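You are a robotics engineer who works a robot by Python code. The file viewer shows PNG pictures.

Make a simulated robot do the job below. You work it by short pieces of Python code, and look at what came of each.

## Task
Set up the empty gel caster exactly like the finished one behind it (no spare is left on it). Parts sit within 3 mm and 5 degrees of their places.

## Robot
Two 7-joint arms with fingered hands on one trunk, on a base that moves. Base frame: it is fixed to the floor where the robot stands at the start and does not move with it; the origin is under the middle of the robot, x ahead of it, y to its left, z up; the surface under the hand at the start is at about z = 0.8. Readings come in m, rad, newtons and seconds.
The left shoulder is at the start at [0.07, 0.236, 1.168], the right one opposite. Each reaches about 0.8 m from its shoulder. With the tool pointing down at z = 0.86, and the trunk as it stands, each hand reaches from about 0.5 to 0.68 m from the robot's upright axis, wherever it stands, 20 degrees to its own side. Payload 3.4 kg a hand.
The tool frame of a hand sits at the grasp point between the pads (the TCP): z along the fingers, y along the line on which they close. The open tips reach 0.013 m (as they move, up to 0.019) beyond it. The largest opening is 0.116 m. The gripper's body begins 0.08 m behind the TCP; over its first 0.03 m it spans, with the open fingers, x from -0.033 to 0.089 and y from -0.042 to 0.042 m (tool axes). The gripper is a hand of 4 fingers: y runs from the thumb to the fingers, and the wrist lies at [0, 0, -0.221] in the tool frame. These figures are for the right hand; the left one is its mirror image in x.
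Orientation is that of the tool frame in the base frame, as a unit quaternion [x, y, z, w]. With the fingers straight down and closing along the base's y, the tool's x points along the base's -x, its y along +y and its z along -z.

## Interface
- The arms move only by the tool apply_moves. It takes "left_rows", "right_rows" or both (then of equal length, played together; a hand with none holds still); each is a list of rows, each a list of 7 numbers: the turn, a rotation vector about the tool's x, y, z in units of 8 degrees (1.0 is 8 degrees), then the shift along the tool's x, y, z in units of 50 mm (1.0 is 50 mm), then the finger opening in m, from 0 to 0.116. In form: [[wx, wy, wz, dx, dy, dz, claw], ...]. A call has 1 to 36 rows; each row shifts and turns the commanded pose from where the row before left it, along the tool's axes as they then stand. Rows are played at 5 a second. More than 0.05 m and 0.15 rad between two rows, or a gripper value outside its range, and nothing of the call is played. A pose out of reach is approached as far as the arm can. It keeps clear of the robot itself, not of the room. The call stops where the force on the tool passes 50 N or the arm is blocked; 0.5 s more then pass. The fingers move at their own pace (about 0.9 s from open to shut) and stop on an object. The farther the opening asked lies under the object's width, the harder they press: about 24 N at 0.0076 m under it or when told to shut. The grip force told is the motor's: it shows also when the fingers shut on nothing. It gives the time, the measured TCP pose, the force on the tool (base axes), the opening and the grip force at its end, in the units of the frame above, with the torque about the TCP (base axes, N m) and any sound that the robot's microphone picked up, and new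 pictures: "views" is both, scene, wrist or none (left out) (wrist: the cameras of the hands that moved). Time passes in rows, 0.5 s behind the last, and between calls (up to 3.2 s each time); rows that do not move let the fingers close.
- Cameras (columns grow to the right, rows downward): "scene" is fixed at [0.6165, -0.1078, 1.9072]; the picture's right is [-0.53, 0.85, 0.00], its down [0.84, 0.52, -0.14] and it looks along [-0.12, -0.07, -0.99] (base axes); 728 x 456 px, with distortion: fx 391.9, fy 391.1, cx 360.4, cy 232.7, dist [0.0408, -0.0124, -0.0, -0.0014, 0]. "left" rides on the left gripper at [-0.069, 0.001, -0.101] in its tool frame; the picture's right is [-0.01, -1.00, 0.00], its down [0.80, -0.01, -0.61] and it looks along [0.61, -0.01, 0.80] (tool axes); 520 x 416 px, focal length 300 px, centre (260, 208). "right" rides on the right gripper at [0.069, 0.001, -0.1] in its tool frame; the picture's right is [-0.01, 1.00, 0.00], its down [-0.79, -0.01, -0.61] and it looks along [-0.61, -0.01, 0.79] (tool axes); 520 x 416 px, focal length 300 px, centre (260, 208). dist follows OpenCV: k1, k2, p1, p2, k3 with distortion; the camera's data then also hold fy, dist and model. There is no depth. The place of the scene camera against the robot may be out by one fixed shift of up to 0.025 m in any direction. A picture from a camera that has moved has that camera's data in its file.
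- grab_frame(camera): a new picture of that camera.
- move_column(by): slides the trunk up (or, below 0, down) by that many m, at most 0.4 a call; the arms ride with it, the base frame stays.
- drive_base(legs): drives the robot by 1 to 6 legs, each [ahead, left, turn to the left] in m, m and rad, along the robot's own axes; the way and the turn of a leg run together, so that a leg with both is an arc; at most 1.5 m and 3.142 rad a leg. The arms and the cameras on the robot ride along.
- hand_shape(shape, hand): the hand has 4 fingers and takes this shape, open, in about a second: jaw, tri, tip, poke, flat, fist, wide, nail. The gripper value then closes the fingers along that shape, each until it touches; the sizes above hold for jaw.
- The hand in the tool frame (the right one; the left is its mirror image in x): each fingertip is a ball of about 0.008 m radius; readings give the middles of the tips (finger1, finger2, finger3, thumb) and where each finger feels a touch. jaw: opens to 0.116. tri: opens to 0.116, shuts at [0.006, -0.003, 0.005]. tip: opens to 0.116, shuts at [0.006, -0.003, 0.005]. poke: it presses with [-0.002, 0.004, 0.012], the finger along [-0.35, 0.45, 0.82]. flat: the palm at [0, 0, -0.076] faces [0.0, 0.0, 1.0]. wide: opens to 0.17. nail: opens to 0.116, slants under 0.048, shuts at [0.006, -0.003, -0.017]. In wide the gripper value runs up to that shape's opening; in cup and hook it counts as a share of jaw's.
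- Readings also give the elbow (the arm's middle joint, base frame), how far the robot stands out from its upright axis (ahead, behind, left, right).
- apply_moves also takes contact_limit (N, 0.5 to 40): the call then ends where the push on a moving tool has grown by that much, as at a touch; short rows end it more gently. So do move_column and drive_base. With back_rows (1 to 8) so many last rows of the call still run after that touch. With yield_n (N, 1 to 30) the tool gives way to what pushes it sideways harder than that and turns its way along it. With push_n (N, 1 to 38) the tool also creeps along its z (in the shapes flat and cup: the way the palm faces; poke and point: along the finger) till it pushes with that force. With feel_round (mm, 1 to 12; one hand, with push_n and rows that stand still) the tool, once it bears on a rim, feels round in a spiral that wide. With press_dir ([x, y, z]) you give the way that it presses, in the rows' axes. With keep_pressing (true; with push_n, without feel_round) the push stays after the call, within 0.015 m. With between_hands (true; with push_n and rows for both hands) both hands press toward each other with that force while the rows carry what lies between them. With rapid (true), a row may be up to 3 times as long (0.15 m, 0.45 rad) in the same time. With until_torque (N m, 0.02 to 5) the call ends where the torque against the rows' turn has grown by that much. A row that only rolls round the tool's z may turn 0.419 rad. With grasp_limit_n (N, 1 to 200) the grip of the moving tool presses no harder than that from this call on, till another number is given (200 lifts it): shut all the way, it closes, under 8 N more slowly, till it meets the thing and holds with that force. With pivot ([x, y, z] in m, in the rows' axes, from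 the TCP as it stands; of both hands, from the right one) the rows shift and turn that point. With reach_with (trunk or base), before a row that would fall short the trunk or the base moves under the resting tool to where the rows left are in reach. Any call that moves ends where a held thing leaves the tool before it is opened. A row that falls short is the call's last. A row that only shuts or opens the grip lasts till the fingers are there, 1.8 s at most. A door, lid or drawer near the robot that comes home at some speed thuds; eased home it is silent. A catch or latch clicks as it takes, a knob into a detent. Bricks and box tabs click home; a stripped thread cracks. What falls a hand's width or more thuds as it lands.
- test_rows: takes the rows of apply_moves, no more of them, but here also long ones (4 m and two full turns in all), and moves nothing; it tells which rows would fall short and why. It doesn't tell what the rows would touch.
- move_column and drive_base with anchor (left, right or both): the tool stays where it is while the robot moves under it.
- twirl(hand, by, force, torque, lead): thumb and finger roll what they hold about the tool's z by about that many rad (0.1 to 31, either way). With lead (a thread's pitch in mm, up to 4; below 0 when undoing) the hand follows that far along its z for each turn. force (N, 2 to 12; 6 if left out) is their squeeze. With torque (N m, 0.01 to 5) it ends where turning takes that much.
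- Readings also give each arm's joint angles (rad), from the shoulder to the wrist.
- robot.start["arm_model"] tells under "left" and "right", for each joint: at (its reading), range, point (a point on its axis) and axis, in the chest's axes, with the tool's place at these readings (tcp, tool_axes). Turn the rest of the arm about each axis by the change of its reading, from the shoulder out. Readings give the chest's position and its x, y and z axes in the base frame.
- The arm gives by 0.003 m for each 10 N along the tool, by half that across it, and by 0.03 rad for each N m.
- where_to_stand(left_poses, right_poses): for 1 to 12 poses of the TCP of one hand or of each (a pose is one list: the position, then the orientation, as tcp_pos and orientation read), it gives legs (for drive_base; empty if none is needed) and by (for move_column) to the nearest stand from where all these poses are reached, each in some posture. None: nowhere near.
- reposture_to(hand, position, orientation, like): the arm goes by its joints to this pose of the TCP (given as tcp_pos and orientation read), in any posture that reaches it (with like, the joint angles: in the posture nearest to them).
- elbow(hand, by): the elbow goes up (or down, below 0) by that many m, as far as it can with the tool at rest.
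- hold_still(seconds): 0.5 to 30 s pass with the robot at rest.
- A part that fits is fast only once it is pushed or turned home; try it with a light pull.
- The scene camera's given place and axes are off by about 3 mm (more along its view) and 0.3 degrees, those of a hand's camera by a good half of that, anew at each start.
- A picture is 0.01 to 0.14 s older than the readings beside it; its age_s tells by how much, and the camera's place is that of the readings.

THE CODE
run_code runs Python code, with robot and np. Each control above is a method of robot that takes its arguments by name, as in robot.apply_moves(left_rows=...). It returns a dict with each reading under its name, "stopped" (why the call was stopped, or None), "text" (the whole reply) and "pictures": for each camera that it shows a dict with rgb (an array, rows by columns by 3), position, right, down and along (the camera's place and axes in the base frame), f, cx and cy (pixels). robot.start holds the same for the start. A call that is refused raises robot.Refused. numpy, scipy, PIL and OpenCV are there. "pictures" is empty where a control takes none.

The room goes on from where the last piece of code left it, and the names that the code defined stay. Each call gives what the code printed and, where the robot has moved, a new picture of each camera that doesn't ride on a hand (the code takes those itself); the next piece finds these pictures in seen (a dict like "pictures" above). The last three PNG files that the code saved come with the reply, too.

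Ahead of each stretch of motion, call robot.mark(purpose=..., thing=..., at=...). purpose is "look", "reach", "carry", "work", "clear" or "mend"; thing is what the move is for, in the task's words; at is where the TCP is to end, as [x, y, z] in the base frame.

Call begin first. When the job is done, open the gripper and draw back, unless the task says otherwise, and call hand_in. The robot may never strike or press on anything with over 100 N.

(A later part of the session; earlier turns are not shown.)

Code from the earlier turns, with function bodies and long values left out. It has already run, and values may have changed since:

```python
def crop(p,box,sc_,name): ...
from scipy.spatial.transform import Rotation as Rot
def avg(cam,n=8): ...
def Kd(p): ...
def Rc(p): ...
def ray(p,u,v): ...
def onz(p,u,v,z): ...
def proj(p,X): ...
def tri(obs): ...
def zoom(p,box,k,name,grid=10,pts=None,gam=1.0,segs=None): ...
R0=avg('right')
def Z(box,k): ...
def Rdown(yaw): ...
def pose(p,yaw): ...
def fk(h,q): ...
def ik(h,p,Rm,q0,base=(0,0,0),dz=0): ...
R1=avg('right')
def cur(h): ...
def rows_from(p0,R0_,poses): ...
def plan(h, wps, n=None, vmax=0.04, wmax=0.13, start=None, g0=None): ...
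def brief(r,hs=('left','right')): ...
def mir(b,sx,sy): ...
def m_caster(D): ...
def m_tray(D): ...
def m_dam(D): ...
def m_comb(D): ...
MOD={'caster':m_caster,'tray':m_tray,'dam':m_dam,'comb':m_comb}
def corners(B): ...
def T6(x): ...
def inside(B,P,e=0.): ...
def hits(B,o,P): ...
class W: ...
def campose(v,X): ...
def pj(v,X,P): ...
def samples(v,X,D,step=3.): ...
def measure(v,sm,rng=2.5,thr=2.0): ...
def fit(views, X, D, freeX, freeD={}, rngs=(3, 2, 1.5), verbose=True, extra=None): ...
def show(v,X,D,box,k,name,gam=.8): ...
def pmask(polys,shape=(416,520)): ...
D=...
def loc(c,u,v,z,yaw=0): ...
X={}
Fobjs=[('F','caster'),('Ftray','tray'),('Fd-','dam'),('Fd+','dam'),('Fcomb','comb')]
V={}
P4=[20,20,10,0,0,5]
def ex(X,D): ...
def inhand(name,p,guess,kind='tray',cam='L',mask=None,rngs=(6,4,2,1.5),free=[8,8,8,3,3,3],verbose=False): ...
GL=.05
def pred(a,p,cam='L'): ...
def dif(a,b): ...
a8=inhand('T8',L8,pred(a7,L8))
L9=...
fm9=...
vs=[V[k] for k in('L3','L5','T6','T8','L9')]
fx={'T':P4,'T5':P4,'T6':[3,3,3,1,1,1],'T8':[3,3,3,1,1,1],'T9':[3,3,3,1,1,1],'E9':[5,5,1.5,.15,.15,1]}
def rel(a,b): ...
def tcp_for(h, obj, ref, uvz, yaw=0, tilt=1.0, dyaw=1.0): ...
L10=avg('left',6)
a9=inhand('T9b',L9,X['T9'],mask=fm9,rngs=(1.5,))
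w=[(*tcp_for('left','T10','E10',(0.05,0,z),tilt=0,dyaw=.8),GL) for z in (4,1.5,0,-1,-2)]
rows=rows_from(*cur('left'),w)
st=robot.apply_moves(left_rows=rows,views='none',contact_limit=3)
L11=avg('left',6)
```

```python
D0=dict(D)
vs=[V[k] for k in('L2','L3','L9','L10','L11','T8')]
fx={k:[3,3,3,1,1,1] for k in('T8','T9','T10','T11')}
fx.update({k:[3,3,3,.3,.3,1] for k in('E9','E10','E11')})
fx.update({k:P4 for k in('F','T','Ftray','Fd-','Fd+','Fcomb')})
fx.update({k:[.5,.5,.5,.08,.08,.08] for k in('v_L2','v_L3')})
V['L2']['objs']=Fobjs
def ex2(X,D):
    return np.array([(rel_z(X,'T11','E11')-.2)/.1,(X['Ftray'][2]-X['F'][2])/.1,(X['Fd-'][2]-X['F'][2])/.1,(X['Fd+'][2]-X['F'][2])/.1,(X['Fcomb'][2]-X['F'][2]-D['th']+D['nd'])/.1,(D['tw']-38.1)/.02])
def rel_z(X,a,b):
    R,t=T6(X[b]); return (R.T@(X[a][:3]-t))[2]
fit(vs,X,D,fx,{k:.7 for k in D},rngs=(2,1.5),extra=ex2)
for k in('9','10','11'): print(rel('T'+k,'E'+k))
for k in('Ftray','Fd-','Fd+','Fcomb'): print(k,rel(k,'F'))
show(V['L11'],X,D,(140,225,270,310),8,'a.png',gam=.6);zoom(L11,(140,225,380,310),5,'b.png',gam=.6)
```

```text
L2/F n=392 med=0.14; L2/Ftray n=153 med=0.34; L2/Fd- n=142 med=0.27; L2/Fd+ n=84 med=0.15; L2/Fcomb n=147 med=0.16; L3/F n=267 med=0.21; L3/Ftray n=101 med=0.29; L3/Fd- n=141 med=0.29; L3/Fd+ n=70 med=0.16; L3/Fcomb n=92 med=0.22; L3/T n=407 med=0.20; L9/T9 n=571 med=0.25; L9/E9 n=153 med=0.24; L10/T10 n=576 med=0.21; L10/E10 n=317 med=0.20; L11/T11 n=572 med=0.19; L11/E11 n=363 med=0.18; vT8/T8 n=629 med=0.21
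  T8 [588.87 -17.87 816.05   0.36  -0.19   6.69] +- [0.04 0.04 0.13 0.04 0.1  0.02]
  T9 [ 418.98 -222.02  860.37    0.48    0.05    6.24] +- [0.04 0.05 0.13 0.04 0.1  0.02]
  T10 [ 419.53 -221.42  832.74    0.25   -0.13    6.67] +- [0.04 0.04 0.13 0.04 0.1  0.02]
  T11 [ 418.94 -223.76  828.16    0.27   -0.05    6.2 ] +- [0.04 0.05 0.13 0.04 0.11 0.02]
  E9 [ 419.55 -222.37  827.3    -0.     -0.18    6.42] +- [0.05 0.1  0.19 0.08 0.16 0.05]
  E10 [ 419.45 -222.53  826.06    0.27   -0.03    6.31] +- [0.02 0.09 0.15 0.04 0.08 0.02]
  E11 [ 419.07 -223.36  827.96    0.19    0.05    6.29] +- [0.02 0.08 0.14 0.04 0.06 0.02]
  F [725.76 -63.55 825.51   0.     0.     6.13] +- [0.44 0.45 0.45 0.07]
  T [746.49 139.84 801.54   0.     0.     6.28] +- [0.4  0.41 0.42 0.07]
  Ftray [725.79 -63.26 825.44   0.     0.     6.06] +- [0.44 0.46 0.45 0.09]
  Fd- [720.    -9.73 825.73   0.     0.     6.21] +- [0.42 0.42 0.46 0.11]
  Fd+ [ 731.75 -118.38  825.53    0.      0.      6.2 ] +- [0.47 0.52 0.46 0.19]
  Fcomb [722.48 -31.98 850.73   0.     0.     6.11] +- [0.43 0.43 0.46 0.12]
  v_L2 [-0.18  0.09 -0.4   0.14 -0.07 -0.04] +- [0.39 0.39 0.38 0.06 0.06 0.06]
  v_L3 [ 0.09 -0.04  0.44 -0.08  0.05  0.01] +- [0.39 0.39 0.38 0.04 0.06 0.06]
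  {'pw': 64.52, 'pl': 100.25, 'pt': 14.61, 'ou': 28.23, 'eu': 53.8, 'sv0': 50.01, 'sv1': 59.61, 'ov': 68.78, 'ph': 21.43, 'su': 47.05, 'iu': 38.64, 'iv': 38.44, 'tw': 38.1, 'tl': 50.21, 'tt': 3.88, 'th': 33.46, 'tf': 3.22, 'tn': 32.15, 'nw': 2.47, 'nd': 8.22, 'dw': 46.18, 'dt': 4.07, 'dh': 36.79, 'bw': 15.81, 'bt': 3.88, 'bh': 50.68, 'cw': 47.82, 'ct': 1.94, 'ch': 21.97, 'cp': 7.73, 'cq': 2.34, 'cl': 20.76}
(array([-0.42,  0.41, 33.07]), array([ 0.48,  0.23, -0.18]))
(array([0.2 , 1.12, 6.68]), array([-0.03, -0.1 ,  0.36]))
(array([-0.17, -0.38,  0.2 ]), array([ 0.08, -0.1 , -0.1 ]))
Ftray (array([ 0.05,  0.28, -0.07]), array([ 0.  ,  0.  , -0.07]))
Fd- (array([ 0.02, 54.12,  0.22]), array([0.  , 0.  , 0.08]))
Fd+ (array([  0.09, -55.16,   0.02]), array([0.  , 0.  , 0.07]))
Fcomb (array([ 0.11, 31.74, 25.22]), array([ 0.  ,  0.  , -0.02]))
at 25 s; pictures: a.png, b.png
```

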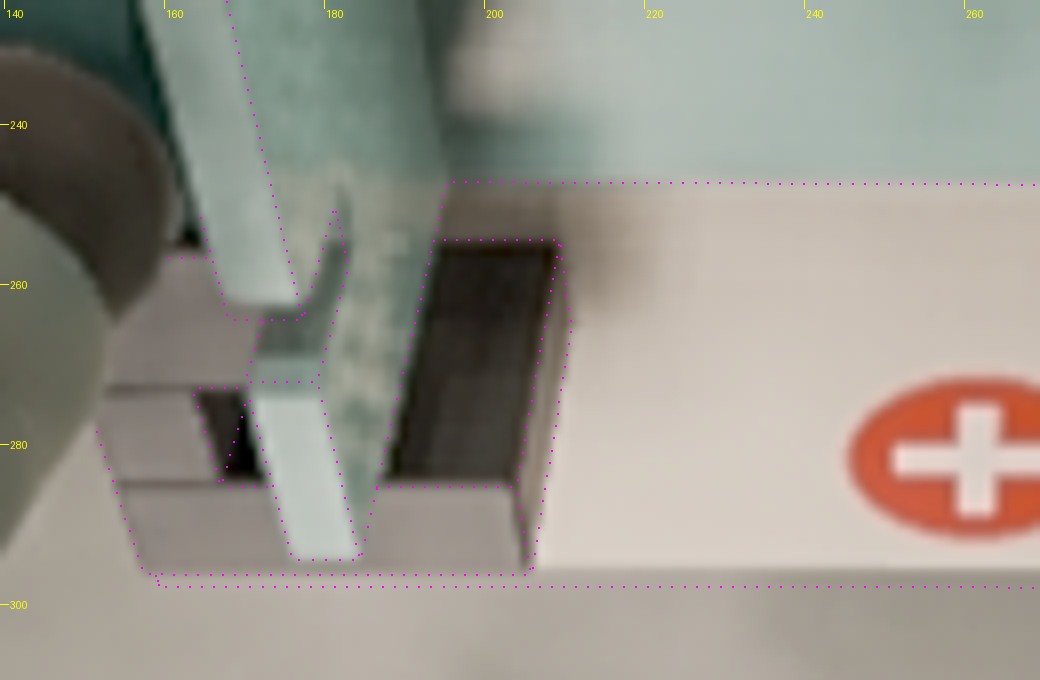

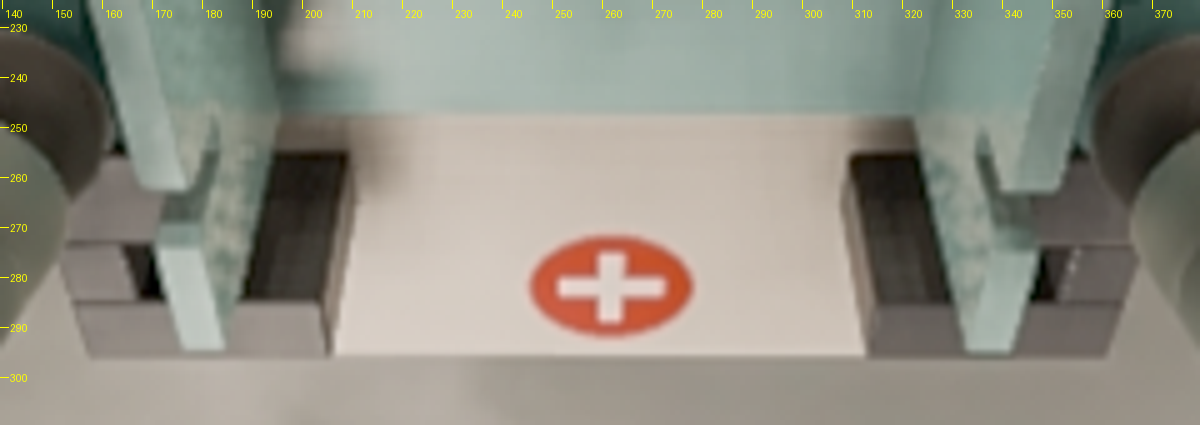

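```python
w=[(*tcp_for('left','T11','E11',(-.1,0,-.1),tilt=0,dyaw=0),GL)]
st=robot.apply_moves(left_rows=rows_from(*cur('left'),w),views='none'); brief(st,['left'])
L12=avg('left',6)
X['T12']=X['T11'].copy(); X['E12']=X['E11'].copy()
V['L12']=dict(name='L12',cam='L',p=L12,objs=[('T12','tray'),('E12','caster')],mask=fm9,gam=1.)
fit([V['L12']],X,D,{'T12':[3,3,3,1,1,1],'E12':[5,5,1.5,.15,.15,1]},rngs=(5,3,2,1.5))
print(rel('T12','E12'))
```

```text
t 25.9 stopped None
left [0.4193, -0.2238, 0.8449] yaw,p,r [96.16  0.17 -0.15] F [-0.3, -0.7, 1.3] T [-0.03, 0.05, 0.0] gap 0.0689 grip 18.5 q [1.333, 0.358, -1.7, 2.035, -1.871, 1.48, 2.07]
   left_touch [[-0.0183, 0.038, 0.0051], [0.0202, 0.0377, 0.0051], [0.0194, -0.038, 0.0046], [-0.0189, -0.0372, 0.004]]
   left joints allow a turn about the tool's z of [5.061, -1.222]
L12/T12 n=564 med=0.21; L12/E12 n=358 med=0.22
  T12 [ 420.   -223.16  826.43    0.08   -0.06    6.2 ] +- [0.04 0.02 0.03 0.03 0.11 0.02]
  E12 [ 420.04 -223.55  826.5     0.07    0.08    6.26] +- [0.02 0.02 0.03 0.03 0.06 0.02]
(array([ 0.  ,  0.4 , -0.07]), array([ 0.02, -0.13, -0.07]))
at 26 s; pictures: scene
```

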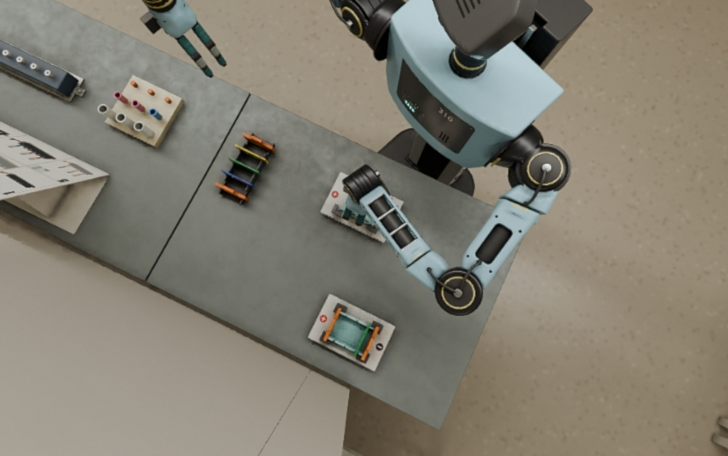

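```python
zoom(L12,(80,0,190,70),9,'a.png',gam=.55);zoom(L12,(340,0,450,70),9,'b.png',gam=.55)
zoom(R1,(305,35,420,200),7,'c.png',gam=.8)
```

```text
at 26 s; pictures: a.png, b.png, c.png
```

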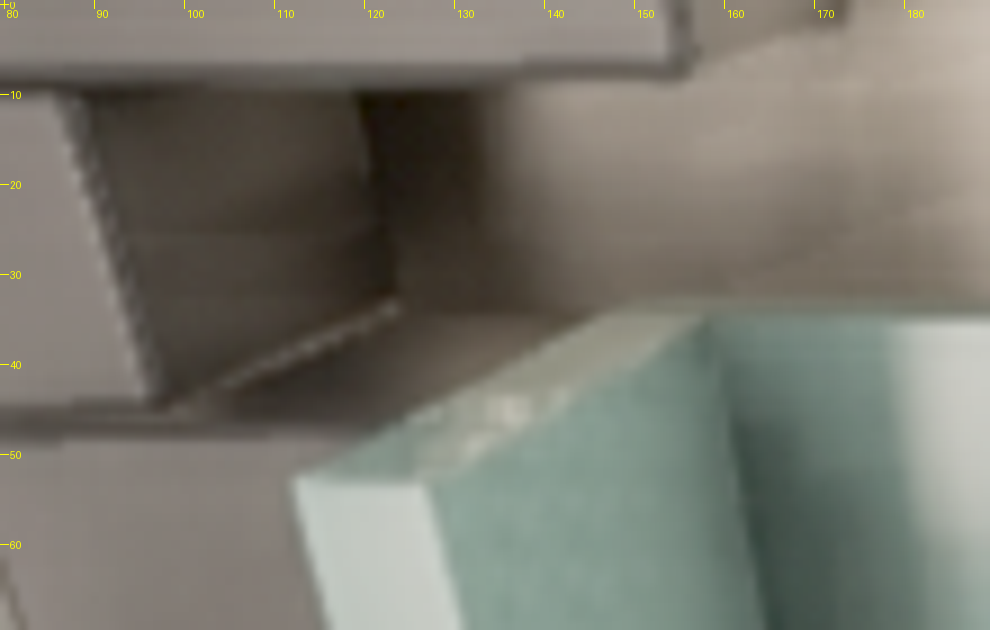

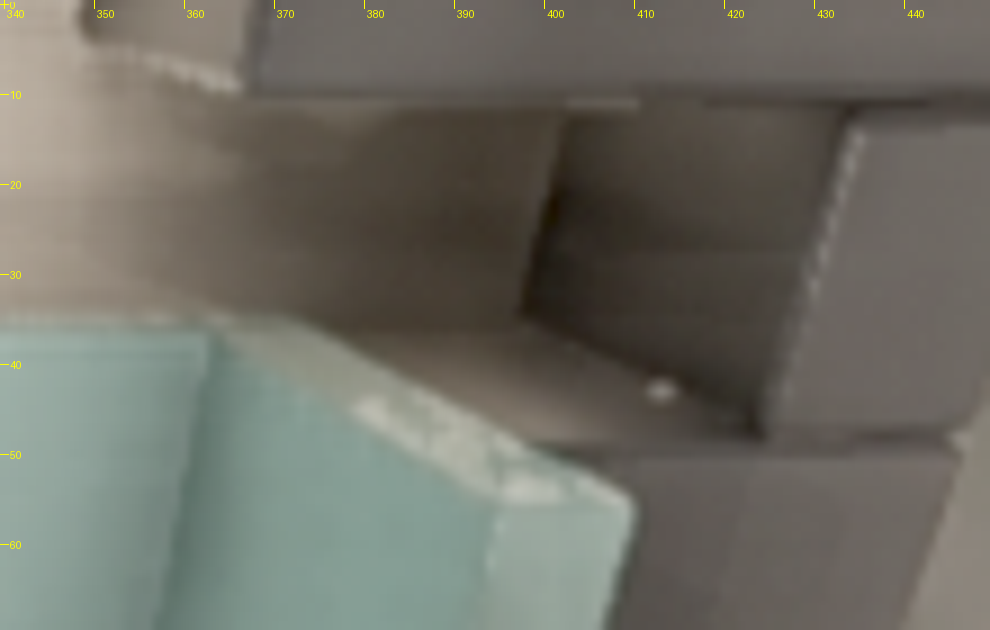

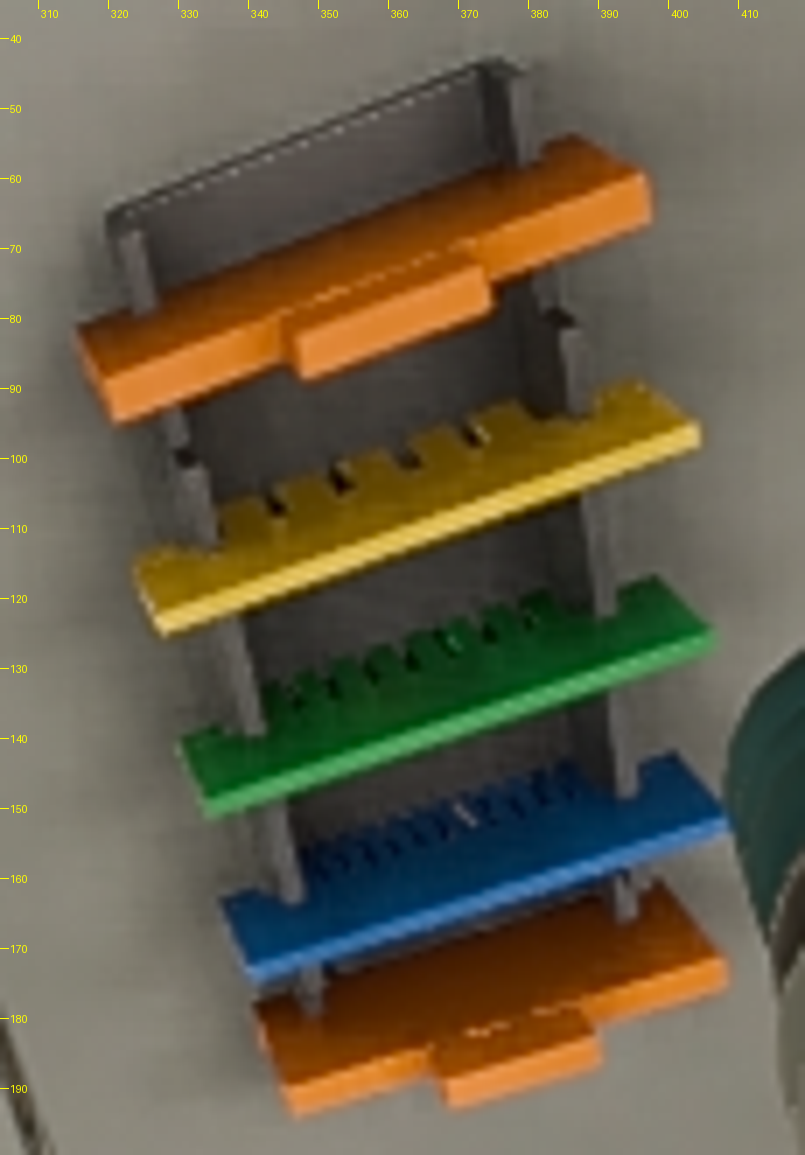

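```python
src2='''
def m_comb(D):   # origin: underside of the bar where it rests in the notch
    B=[(-D['cw'],D['cw'],-D['ct'],D['ct'],0,D['ch'])]
    for i in range(8):
        c=(i-3.5)*D['cp']; B.append((c-D['cq'],c+D['cq'],-D['ct'],D['ct'],-D['cl'],0))
    for s in(1,-1): B.append(mir((D['ce'],D['cw'],-D['ct'],D['ct'],-D['cd'],0),s,1))
    return B
def m_bar(D): return [(-D['cw'],D['cw'],-D['ct'],D['ct'],0,D['ch'])]
MOD['comb']=m_comb; MOD['bar']=m_bar
'''
exec(src2); D['ce']=39.5; D['cd']=4.
fmR=pmask([[(0,200),(40,160),(55,135),(85,122),(112,140),(105,200),(138,215),(133,310),(165,372),(355,368),(380,290),(380,215),(408,198),(404,140),(430,119),(465,135),(500,180),(520,190),(520,416),(0,416)]])
yw=96.2
for k,p,z in (('d1',(418.3,-571.5),805),('d2',(577.9,-555.9),805),('cg',(498.2,-564.2),828),('cy',(458.2,-568),828),('cb',(538,-559.8),828)): X[k]=np.array([*p,z,0,0,yw])
Robjs=[('d1','dam'),('d2','dam'),('cg','comb'),('cy','bar'),('cb','bar')]
def keepR(name,Pl,bi): return Pl[:,2]>(25 if name[0]=='d' else 8)
V['R1']=dict(name='R1',cam='R',p=R1,objs=Robjs,mask=fmR,keep=keepR)
V['R0r']=dict(name='R0r',cam='R',p=R0,objs=Robjs,mask=fmR,keep=keepR)
fx={k:[5,5,0,0,0,2] for k,_ in Robjs}
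fit([V['R1']],X,D,fx,rngs=(3,2,1.5))
X['v_R0r']=X['v_R0'].copy()
fit([V['R0r']],X,D,{'v_R0r':[4,4,1,.2,.2,.2]},rngs=(3,2,1.5))
show(V['R1'],X,D,(305,35,420,200),6,'a.png');show(V['R0r'],X,D,(110,50,250,215),6,'b.png')
```

```text
R1/d1 n=75 med=0.09; R1/d2 n=55 med=0.13; R1/cg n=53 med=0.09; R1/cy n=58 med=0.15; R1/cb n=46 med=0.15
  d1 [ 419.69 -570.29  805.      0.      0.     95.97] +- [0.08 0.19 0.19]
  d2 [ 579.46 -553.94  805.      0.      0.     96.08] +- [0.15 0.29 0.35]
  cg [ 499.18 -562.05  828.      0.      0.     96.  ] +- [0.12 0.5  0.23]
  cy [ 459.33 -566.46  828.      0.      0.     95.97] +- [0.1  0.35 0.2 ]
  cb [ 539.06 -557.89  828.      0.      0.     96.  ] +- [0.15 0.52 0.31]
R0r/d1 n=68 med=0.14; R0r/d2 n=52 med=0.14; R0r/cg n=47 med=0.11; R0r/cy n=53 med=0.15; R0r/cb n=45 med=0.14
  v_R0r [ 1.65 -0.87 -0.78 -0.03 -0.02 -0.09] +- [1.18 1.1  0.42 0.14 0.15 0.09]
at 26 s; pictures: a.png, b.png
```

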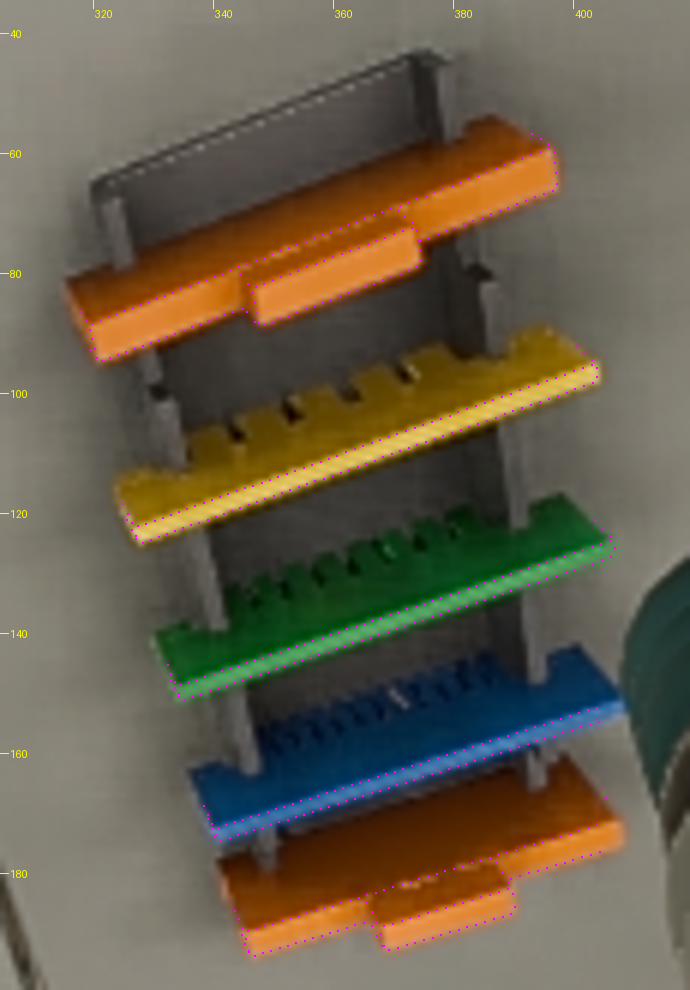

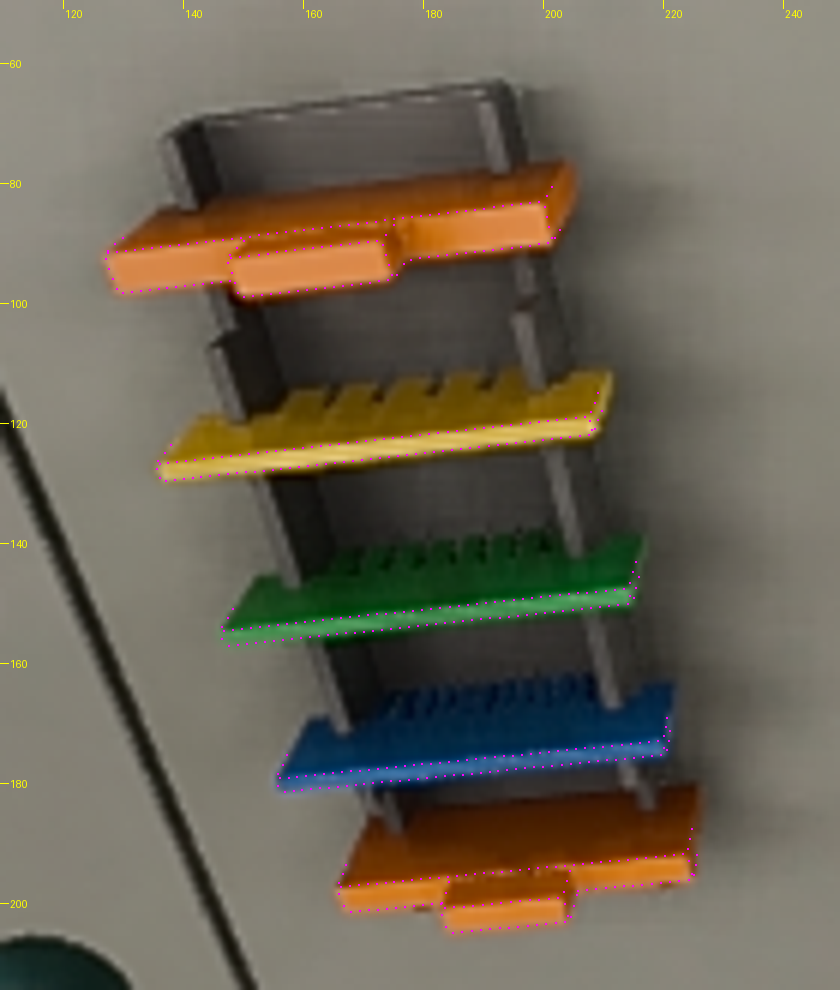

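```python
robot.mark(purpose='clear',thing='gel tray',at=[.40,.05,.945])
p,Q=cur('left')
rows=[[0,0,0,0,0,0,.096]]+plan('left',[(p+[0,0,.035],Q,.096),(p+[-.004,.04,.075],Rdown(96),.096),((.40,.05,.945),Rdown(96),.096)],g0=.096,vmax=.035)
print(len(rows)); t=robot.test_rows(left_rows=rows); print(t['text'])
if t['text'].startswith('every row'):
    st=robot.apply_moves(left_rows=rows,views='none'); brief(st,['left'])
    L13=avg('left',6)
    zoom(L13,(0,0,520,416),2,'a.png',grid=50)
rowsR=plan('right',[((.412,-.585,.97),Rdown(-70),.04),((.4197,-.5703,.895),Rdown(-84),.022)])
print(len(rowsR),robot.test_rows(right_rows=rowsR)['text'])
```

```text
13
left hand would fall short: row 9, 10, 11, 12, 13 (row 9: joint 4 at its end (1 is at the shoulder); short by 0.033 m and 0.0 rad; the last pose is in reach with the trunk moved by -0.2 m; with reach_with the robot looks for a place from which the rows are in reach)
left fingertips at the last pose, as now bent (base frame): [[0.355, 0.064, 0.94], [0.359, 0.026, 0.94], [0.445, 0.035, 0.94], [0.44, 0.073, 0.941]]
12 every row is in reach
right fingertips at the last pose, as now bent (base frame): [[0.482, -0.544, 0.891], [0.486, -0.581, 0.891], [0.355, -0.595, 0.891], [0.351, -0.557, 0.891]]
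at 26 s; pictures: scene
```

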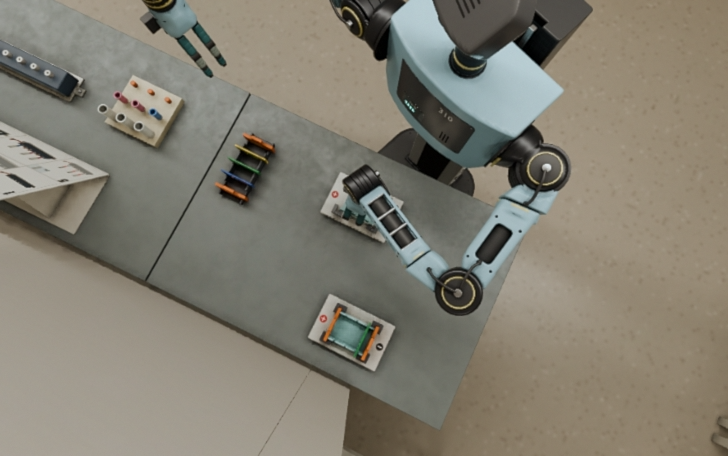

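```python
robot.mark(purpose='clear',thing='gel tray',at=[.50,.02,.95])
p,Q=cur('left')
rows=[[0,0,0,0,0,0,.096]]+plan('left',[(p+[0,0,.035],Q,.096),(p+[.015,.04,.078],Rdown(93),.096),((.50,.02,.95),Rdown(78),.096)],g0=.096,vmax=.035)
print(len(rows)); t=robot.test_rows(left_rows=rows); print(t['text'])
if t['text'].startswith('every row'):
    st=robot.apply_moves(left_rows=rows,views='none'); brief(st,['left'])
    L13=avg('left',6)
    zoom(L13,(0,0,520,416),2,'a.png',grid=50)
```

```text
12
every row is in reach
left fingertips at the last pose, as now bent (base frame): [[0.462, 0.047, 0.945], [0.454, 0.01, 0.945], [0.538, -0.008, 0.945], [0.545, 0.029, 0.946]]
t 29.6 stopped None
left [0.4995, 0.0196, 0.9509] yaw,p,r [77.91  0.31 -0.2 ] F [0.5, -0.7, 0.2] T [0.0, 0.01, 0.02] gap 0.0966 grip 0.0 q [1.443, 1.393, -1.421, 2.409, -1.567, 1.597, 1.061]
   left joints allow a turn about the tool's z of [4.014, -1.92]
at 30 s; pictures: scene, a.png
```

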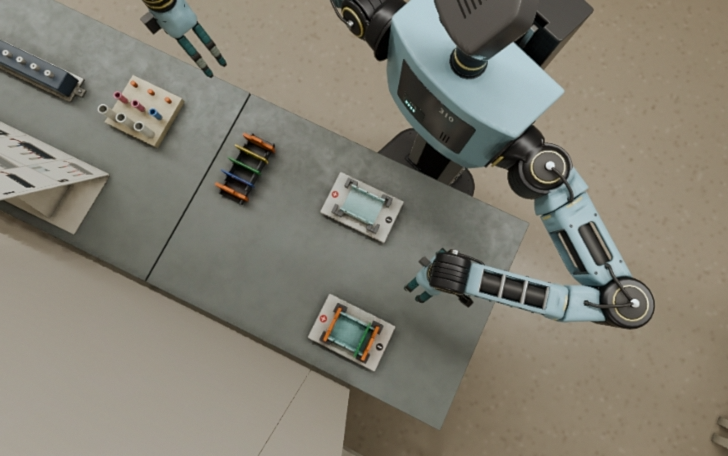

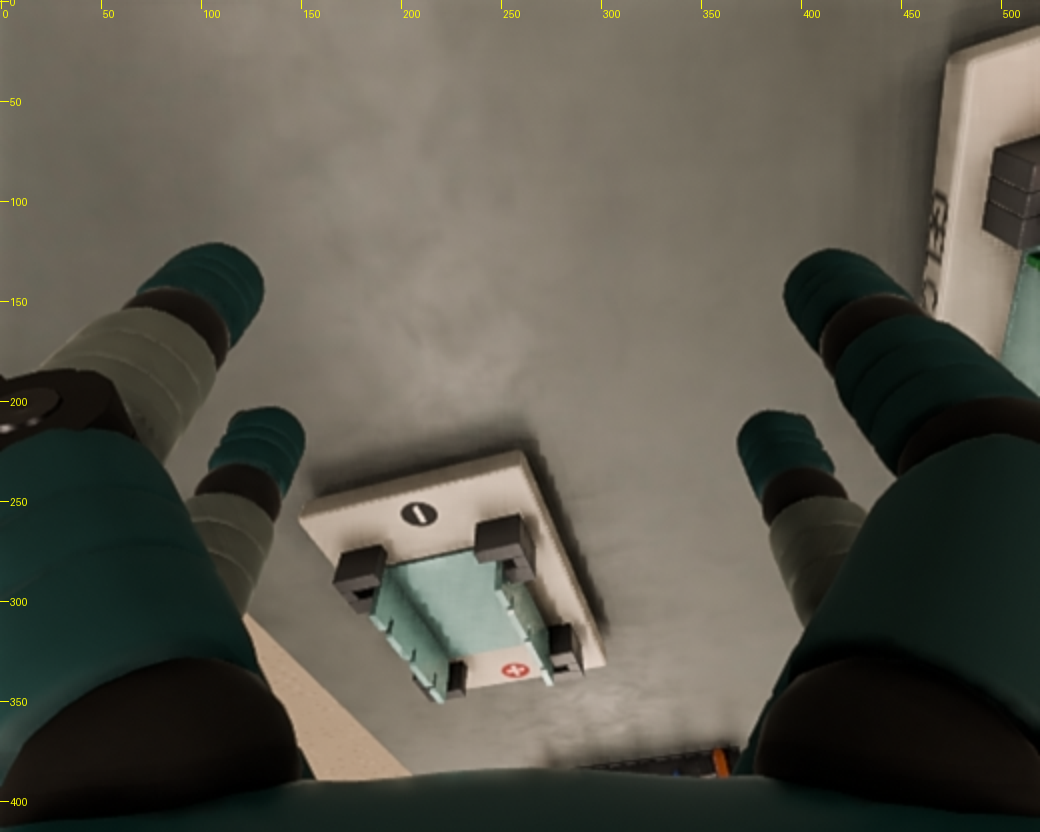

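```python
robot.mark(purpose='reach',thing='near dam',at=[.4197,-.5703,.84])
rowsR=plan('right',[((.412,-.585,.965),Rdown(-70),.04),((.4197,-.5703,.885),Rdown(-84),.02)])
st=robot.apply_moves(right_rows=rowsR,views='none'); brief(st,['right']); print(st['right_fingertips'])
R2=avg('right',6)
zoom(R2,(0,0,520,416),2,'a.png',grid=50,gam=.8)
```

```text
t 32.5 stopped None
right [0.4207, -0.5696, 0.8845] yaw,p,r [-84.   0.   0.] F [0.4, -0.1, -0.5] T [0.0, 0.02, 0.04] gap 0.0208 grip 0.1 q [-0.66, 2.11, 0.274, 2.033, 1.787, -0.993, 0.288]
   right joints allow a turn about the tool's z of [2.967, -3.316]
[[0.0191, 0.0137, 0.0031], [-0.0187, 0.0141, 0.0028], [-0.0188, -0.0137, 0.0028], [0.0192, -0.015, 0.0032]]
at 32 s; pictures: scene, a.png
```

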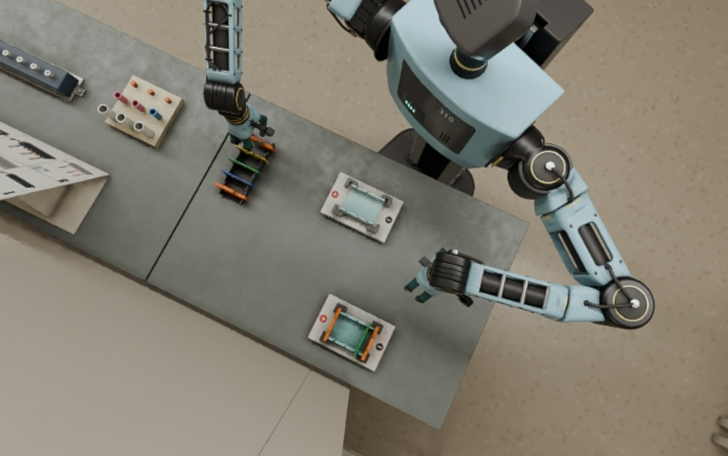

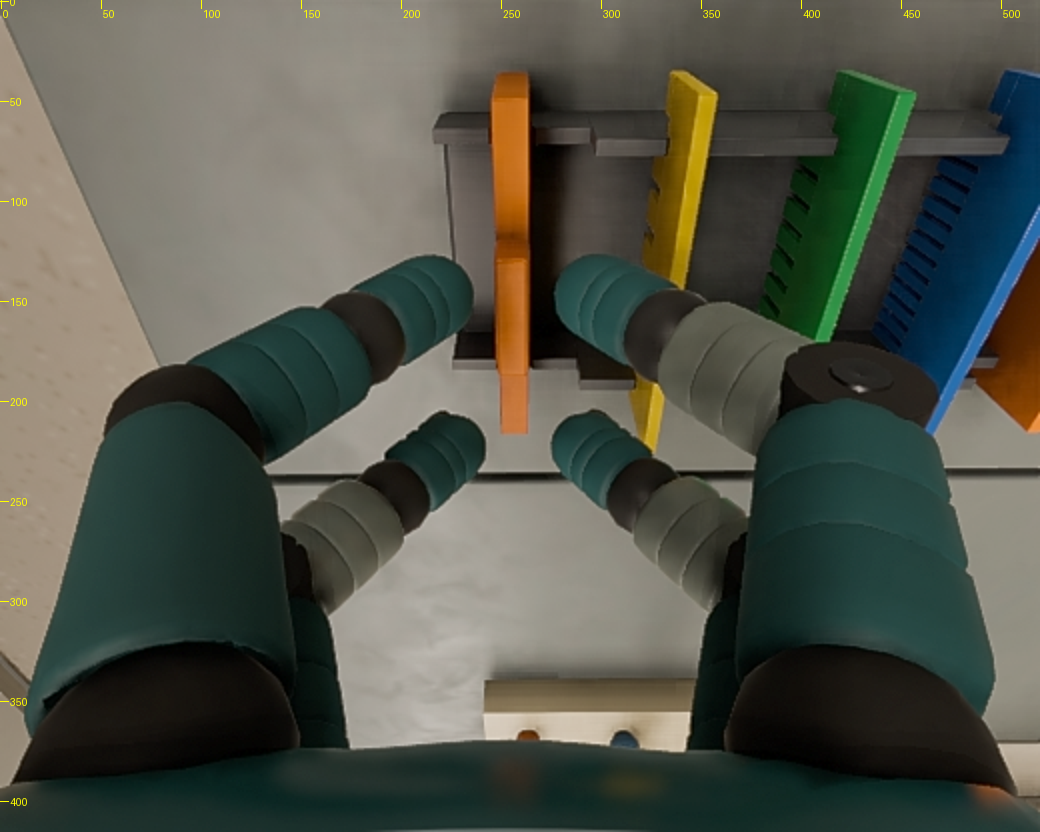

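```python
print(st['text'])
def toolpt(u,v,x=.019):
    r=np.array([-.01,1,0])*(u-260)/300+np.array([-.79,-.01,-.61])*(v-208)/300+np.array([-.61,-.01,.79])
    o=np.array([.069,.001,-.1]); return np.round((o+r*(x-o[0])/r[0])*1000,1)
for n,q in dict(tipR=(590,295),tipR_in=(554,295),tipR_low=(600,254),j1R=(668,335),j1R_out=(700,292),midR_out=(740,305),midR_out2=(800,342),j2R=(858,400),tipL=(437,295),j1L=(365,335),j1L_out=(335,295),midL_out=(290,308),j2L=(188,420)).items():
    print(n,toolpt(q[0]/2,q[1]/2))
fmR2=pmask([[(0,330),(50,200),(90,175),(160,140),(215,123),(241,140),(238,165),(205,188),(222,200),(247,220),(235,245),(170,305),(178,370),(342,370),(350,305),(270,225),(295,200),(318,200),(275,160),(278,132),(300,123),(370,148),(470,180),(520,330),(520,416),(0,416)]])
for k in('d1','cg','cy','cb'): X[k+'_2']=X[k].copy()
V['R2']=dict(name='R2',cam='R',p=R2,objs=[('d1_2','dam'),('cg_2','comb'),('cy_2','bar'),('cb_2','bar')],mask=fmR2,keep=keepR)
fit([V['R2']],X,D,{k+'_2':[5,5,3,0,0,2] for k in('d1','cg','cy','cb')},rngs=(5,3,2,1.5))
show(V['R2'],X,D,(200,20,520,240),3,'a.png')
```

```text
t: 32.5
left_tcp_pos: [0.4995, 0.0199, 0.9509]
left_orientation: [-0.629, 0.777, -0.002, 0.0]
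left_ft_force: [0.2, -0.3, -0.2]
left_ft_torque: [0.02, -0.01, -0.01]
left_finger_gap: 0.0966
left_finger_force: 0.0
left_shape: jaw
left_fingertips: [[-0.0186, 0.0561, 0.0053], [0.0193, 0.0557, 0.0057], [0.0183, -0.0562, 0.0048], [-0.0187, -0.0571, 0.0035]]
left_joint angles: [1.445, 1.393, -1.421, 2.41, -1.569, 1.6, 1.065]
left_elbow: [0.3803, 0.3018, 1.1635]
right_tcp_pos: [0.4207, -0.5696, 0.8845]
right_orientation: [0.669, 0.743, 0.0, 0.0]
right_ft_force: [0.4, -0.1, -0.5]
right_ft_torque: [0.0, 0.02, 0.04]
right_finger_gap: 0.0208
right_finger_force: 0.1
right_shape: jaw
right_fingertips: [[0.0191, 0.0137, 0.0031], [-0.0187, 0.0141, 0.0028], [-0.0188, -0.0137, 0.0028], [0.0192, -0.015, 0.0032]]
right_joint angles: [-0.66, 2.11, 0.274, 2.033, 1.787, -0.993, 0.288]
right_elbow: [0.1693, -0.6404, 1.2669]
right joints allow a turn about the tool's z of: [2.967, -3.316]
trunk travel left (down, up): [-0.675, 0.265]
robot x, y, heading: [0.1116, -0.1471, -0.259]
stands out: [0.468, 0.263, 0.564, 0.544]
chest position: [0.1142, -0.1445, 1.1669]
chest axes: [[0.9668, -0.2554, -0.0019], [0.2554, 0.9668, 0.0], [0.0018, -0.0005, 1.0]]
tipR [19. 13.  1.]
tipR_in [19.   6.4  1.2]
tipR_low [19.  16.8 19.9]
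j1R [ 19.   24.5 -13.8]
j1R_out [19.  33.5  1.8]
midR_out [19.  39.3 -3.4]
midR_out2 [ 19.   45.3 -16.4]
j2R [ 19.   47.6 -32.2]
tipL [ 19.  -15.3   1.6]
j1L [ 19.  -25.7 -12.9]
j1L_out [ 19.  -34.3   2. ]
midL_out [ 19.  -41.2  -3. ]
j2L [ 19.  -45.2 -35.6]
R2/d1_2 n=153 med=0.17; R2/cg_2 n=82 med=0.07; R2/cy_2 n=58 med=0.08; R2/cb_2 n=61 med=0.13
  d1_2 [ 418.79 -571.27  805.72    0.      0.     95.74] +- [0.03 0.11 0.29 0.06]
  cg_2 [ 498.06 -562.91  829.11    0.      0.     95.71] +- [0.97 0.18 1.64 0.11]
  cy_2 [ 458.83 -567.06  827.83    0.      0.     95.79] +- [0.54 0.26 1.79 0.17]
  cb_2 [ 535.   -558.3   832.12    0.      0.     95.67] +- [1.72 4.98 1.9  0.18]
at 32 s; pictures: a.png
```

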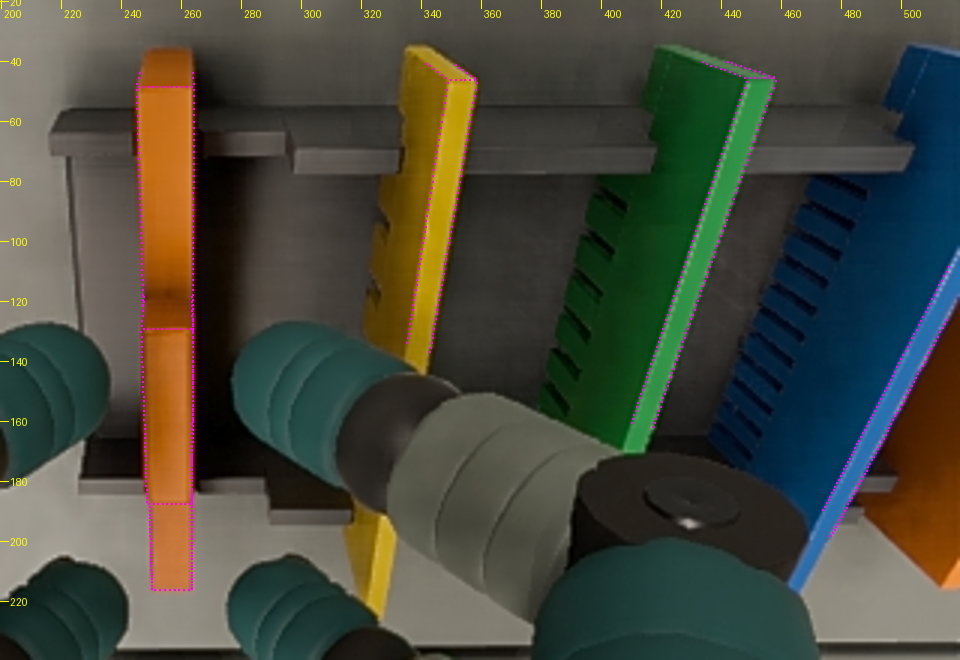

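```python
p,Q=cur('right'); Rm,tm=campose(V['R2'],X)
print('cam in tool',Q.inv().apply(tm/1000-p)*1000, (Q.inv().as_matrix()@Rm).T)
MR=np.array([69.,1.,-100.3])
def tcp_cam(v,h,mount):
    p,Q=cur(h); R,t=campose(v,X); return (t-Q.apply(mount))/1000
pc=tcp_cam(V['R2'],'right',MR); print(pc,p)
off=(p-pc)*.5
tgt=np.r_[X['d1_2'][:2]/1000,(X['d1_2'][2]+D['dh']-6+3.3)/1000]+off*2; print(tgt)
robot.mark(purpose='reach',thing='near dam',at=list(map(float,tgt)))
Qd=Rdown(X['d1_2'][5]-180)
rows=plan('right',[(tgt+[0,0,.022],Qd,.02),(tgt,Qd,.02)],g0=.02,vmax=.016)+[[0,0,0,0,0,0,0.]]
st=robot.apply_moves(right_rows=rows,views='none',grasp_limit_n=16); brief(st,['right']); print(st['right_fingertips'])
R3=avg('right',6)
zoom(R3,(0,0,520,416),2,'a.png',grid=50,gam=.8)
```

```text
cam in tool [  68.5267    0.4656 -101.3   ] [[-0.0096  1.      0.    ]
 [-0.7948 -0.0076 -0.6068]
 [-0.6068 -0.0058  0.7948]]
[ 0.4202 -0.5701  0.8855] [ 0.4207 -0.5696  0.8845]
[ 0.4193 -0.5707  0.8388]
t 35.5 stopped None
right [0.4181, -0.5724, 0.8386] yaw,p,r [-84.16   0.08   0.09] F [0.4, 0.1, 0.1] T [0.02, -0.01, -0.01] gap 0.0051 grip 16.2 q [-0.822, 2.142, 0.284, 1.988, 1.723, -0.867, 0.316]
   right_touch [[0.0182, 0.0035, 0.0041], [-0.0199, 0.0036, 0.0044], [-0.0184, -0.0032, 0.004], [0.0192, -0.0034, 0.0037]]
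   right joints allow a turn about the tool's z of [2.793, -3.316]
[[0.0194, 0.0091, 0.0053], [-0.0185, 0.0093, 0.0043], [-0.0184, -0.0097, 0.0046], [0.0192, -0.0092, 0.0037]]
at 36 s; pictures: scene, a.png
```

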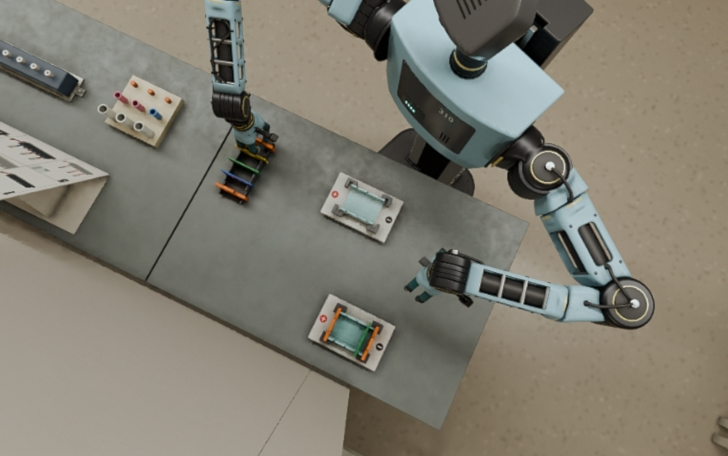

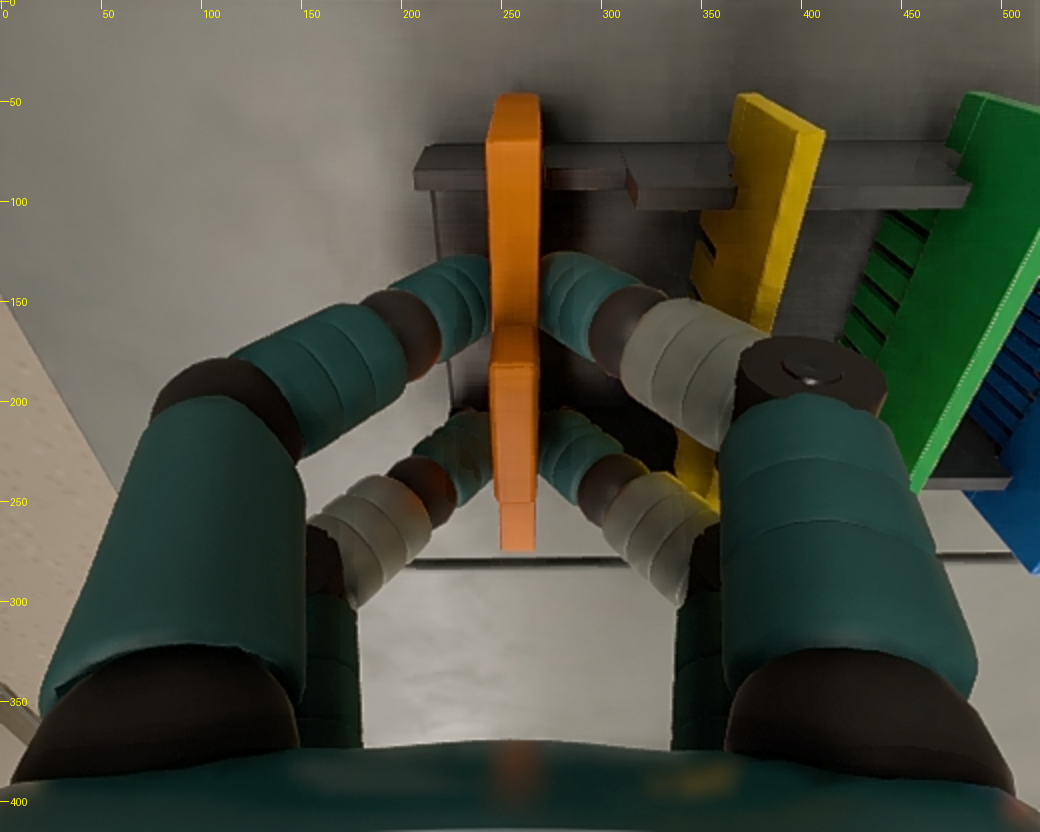

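```python
fmR3=pmask([[(0,340),(72,200),(100,175),(175,145),(225,123),(241,124),(241,170),(225,185),(225,200),(244,202),(244,245),(182,305),(182,370),(333,370),(335,305),(272,245),(272,202),(292,198),(292,180),(273,168),(273,124),(295,122),(350,146),(445,175),(520,330),(520,416),(0,416)]])
X['D3']=X['d1_2'].copy()
def keepD(name,Pl,bi): return (Pl[:,2]>24)|(abs(Pl[:,0])>43)
V['R3']=dict(name='R3',cam='R',p=R3,objs=[('D3','dam')],mask=fmR3,keep=keepD)
fit([V['R3']],X,D,{'D3':[3,3,3,2,2,2]},rngs=(5,3,2,1.5))
def camrel(v,name):
    R,t=campose(v,X); Ro,to=T6(X[name]); return R.T@(to-t),R.T@Ro
aD=camrel(V['R3'],'D3')
show(V['R3'],X,D,(200,30,320,290),4,'b.png')
Ec=np.array([419.6,-223.2,826.6,0,0,6.3])
slot=loc(Ec,0,-54.7,0)[:3]/1000; print(slot)
robot.mark(purpose='carry',thing='near dam',at=[float(slot[0]),float(slot[1]),.86])
p,Q=cur('right')
rows=plan('right',[(p+[0,0,.03],Q,0),(p+[0,.004,.058],Q,0),((.425,-.42,.915),Rdown(-35),0),((slot[0],slot[1],.902),Rdown(6.3),0)],g0=0,vmax=.022,wmax=.12)
print(len(rows)); t=robot.test_rows(right_rows=rows); print(t['text'])
if t['text'].startswith('every row'):
    st=robot.apply_moves(right_rows=rows,views='none'); brief(st,['right'])
    R4=avg('right',6); L14=avg('left',6)
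    zoom(R4,(0,0,520,416),2,'a.png',grid=50,gam=.8); zoom(L14,(130,200,330,400),5,'c.png',gam=.8)
```

```text
R3/D3 n=206 med=0.34
  D3 [ 417.67 -572.39  805.36   -1.1     0.27   95.79] +- [0.09 0.1  0.14 0.12 0.1  0.04]
[ 0.4256 -0.2776  0.8266]
19
right hand would fall short: row 17, 18, 19 (row 17: joint 1, 2 at its end (1 is at the shoulder); short by 0.018 m and 0.087 rad; another posture of the arm reaches the last pose; with reach_with the robot looks for a place from which the rows are in reach)
right fingertips at the last pose, as now bent (base frame): [[0.405, -0.269, 0.897], [0.443, -0.265, 0.898], [0.445, -0.283, 0.899], [0.407, -0.287, 0.899]]
at 36 s; pictures: scene, b.png
```

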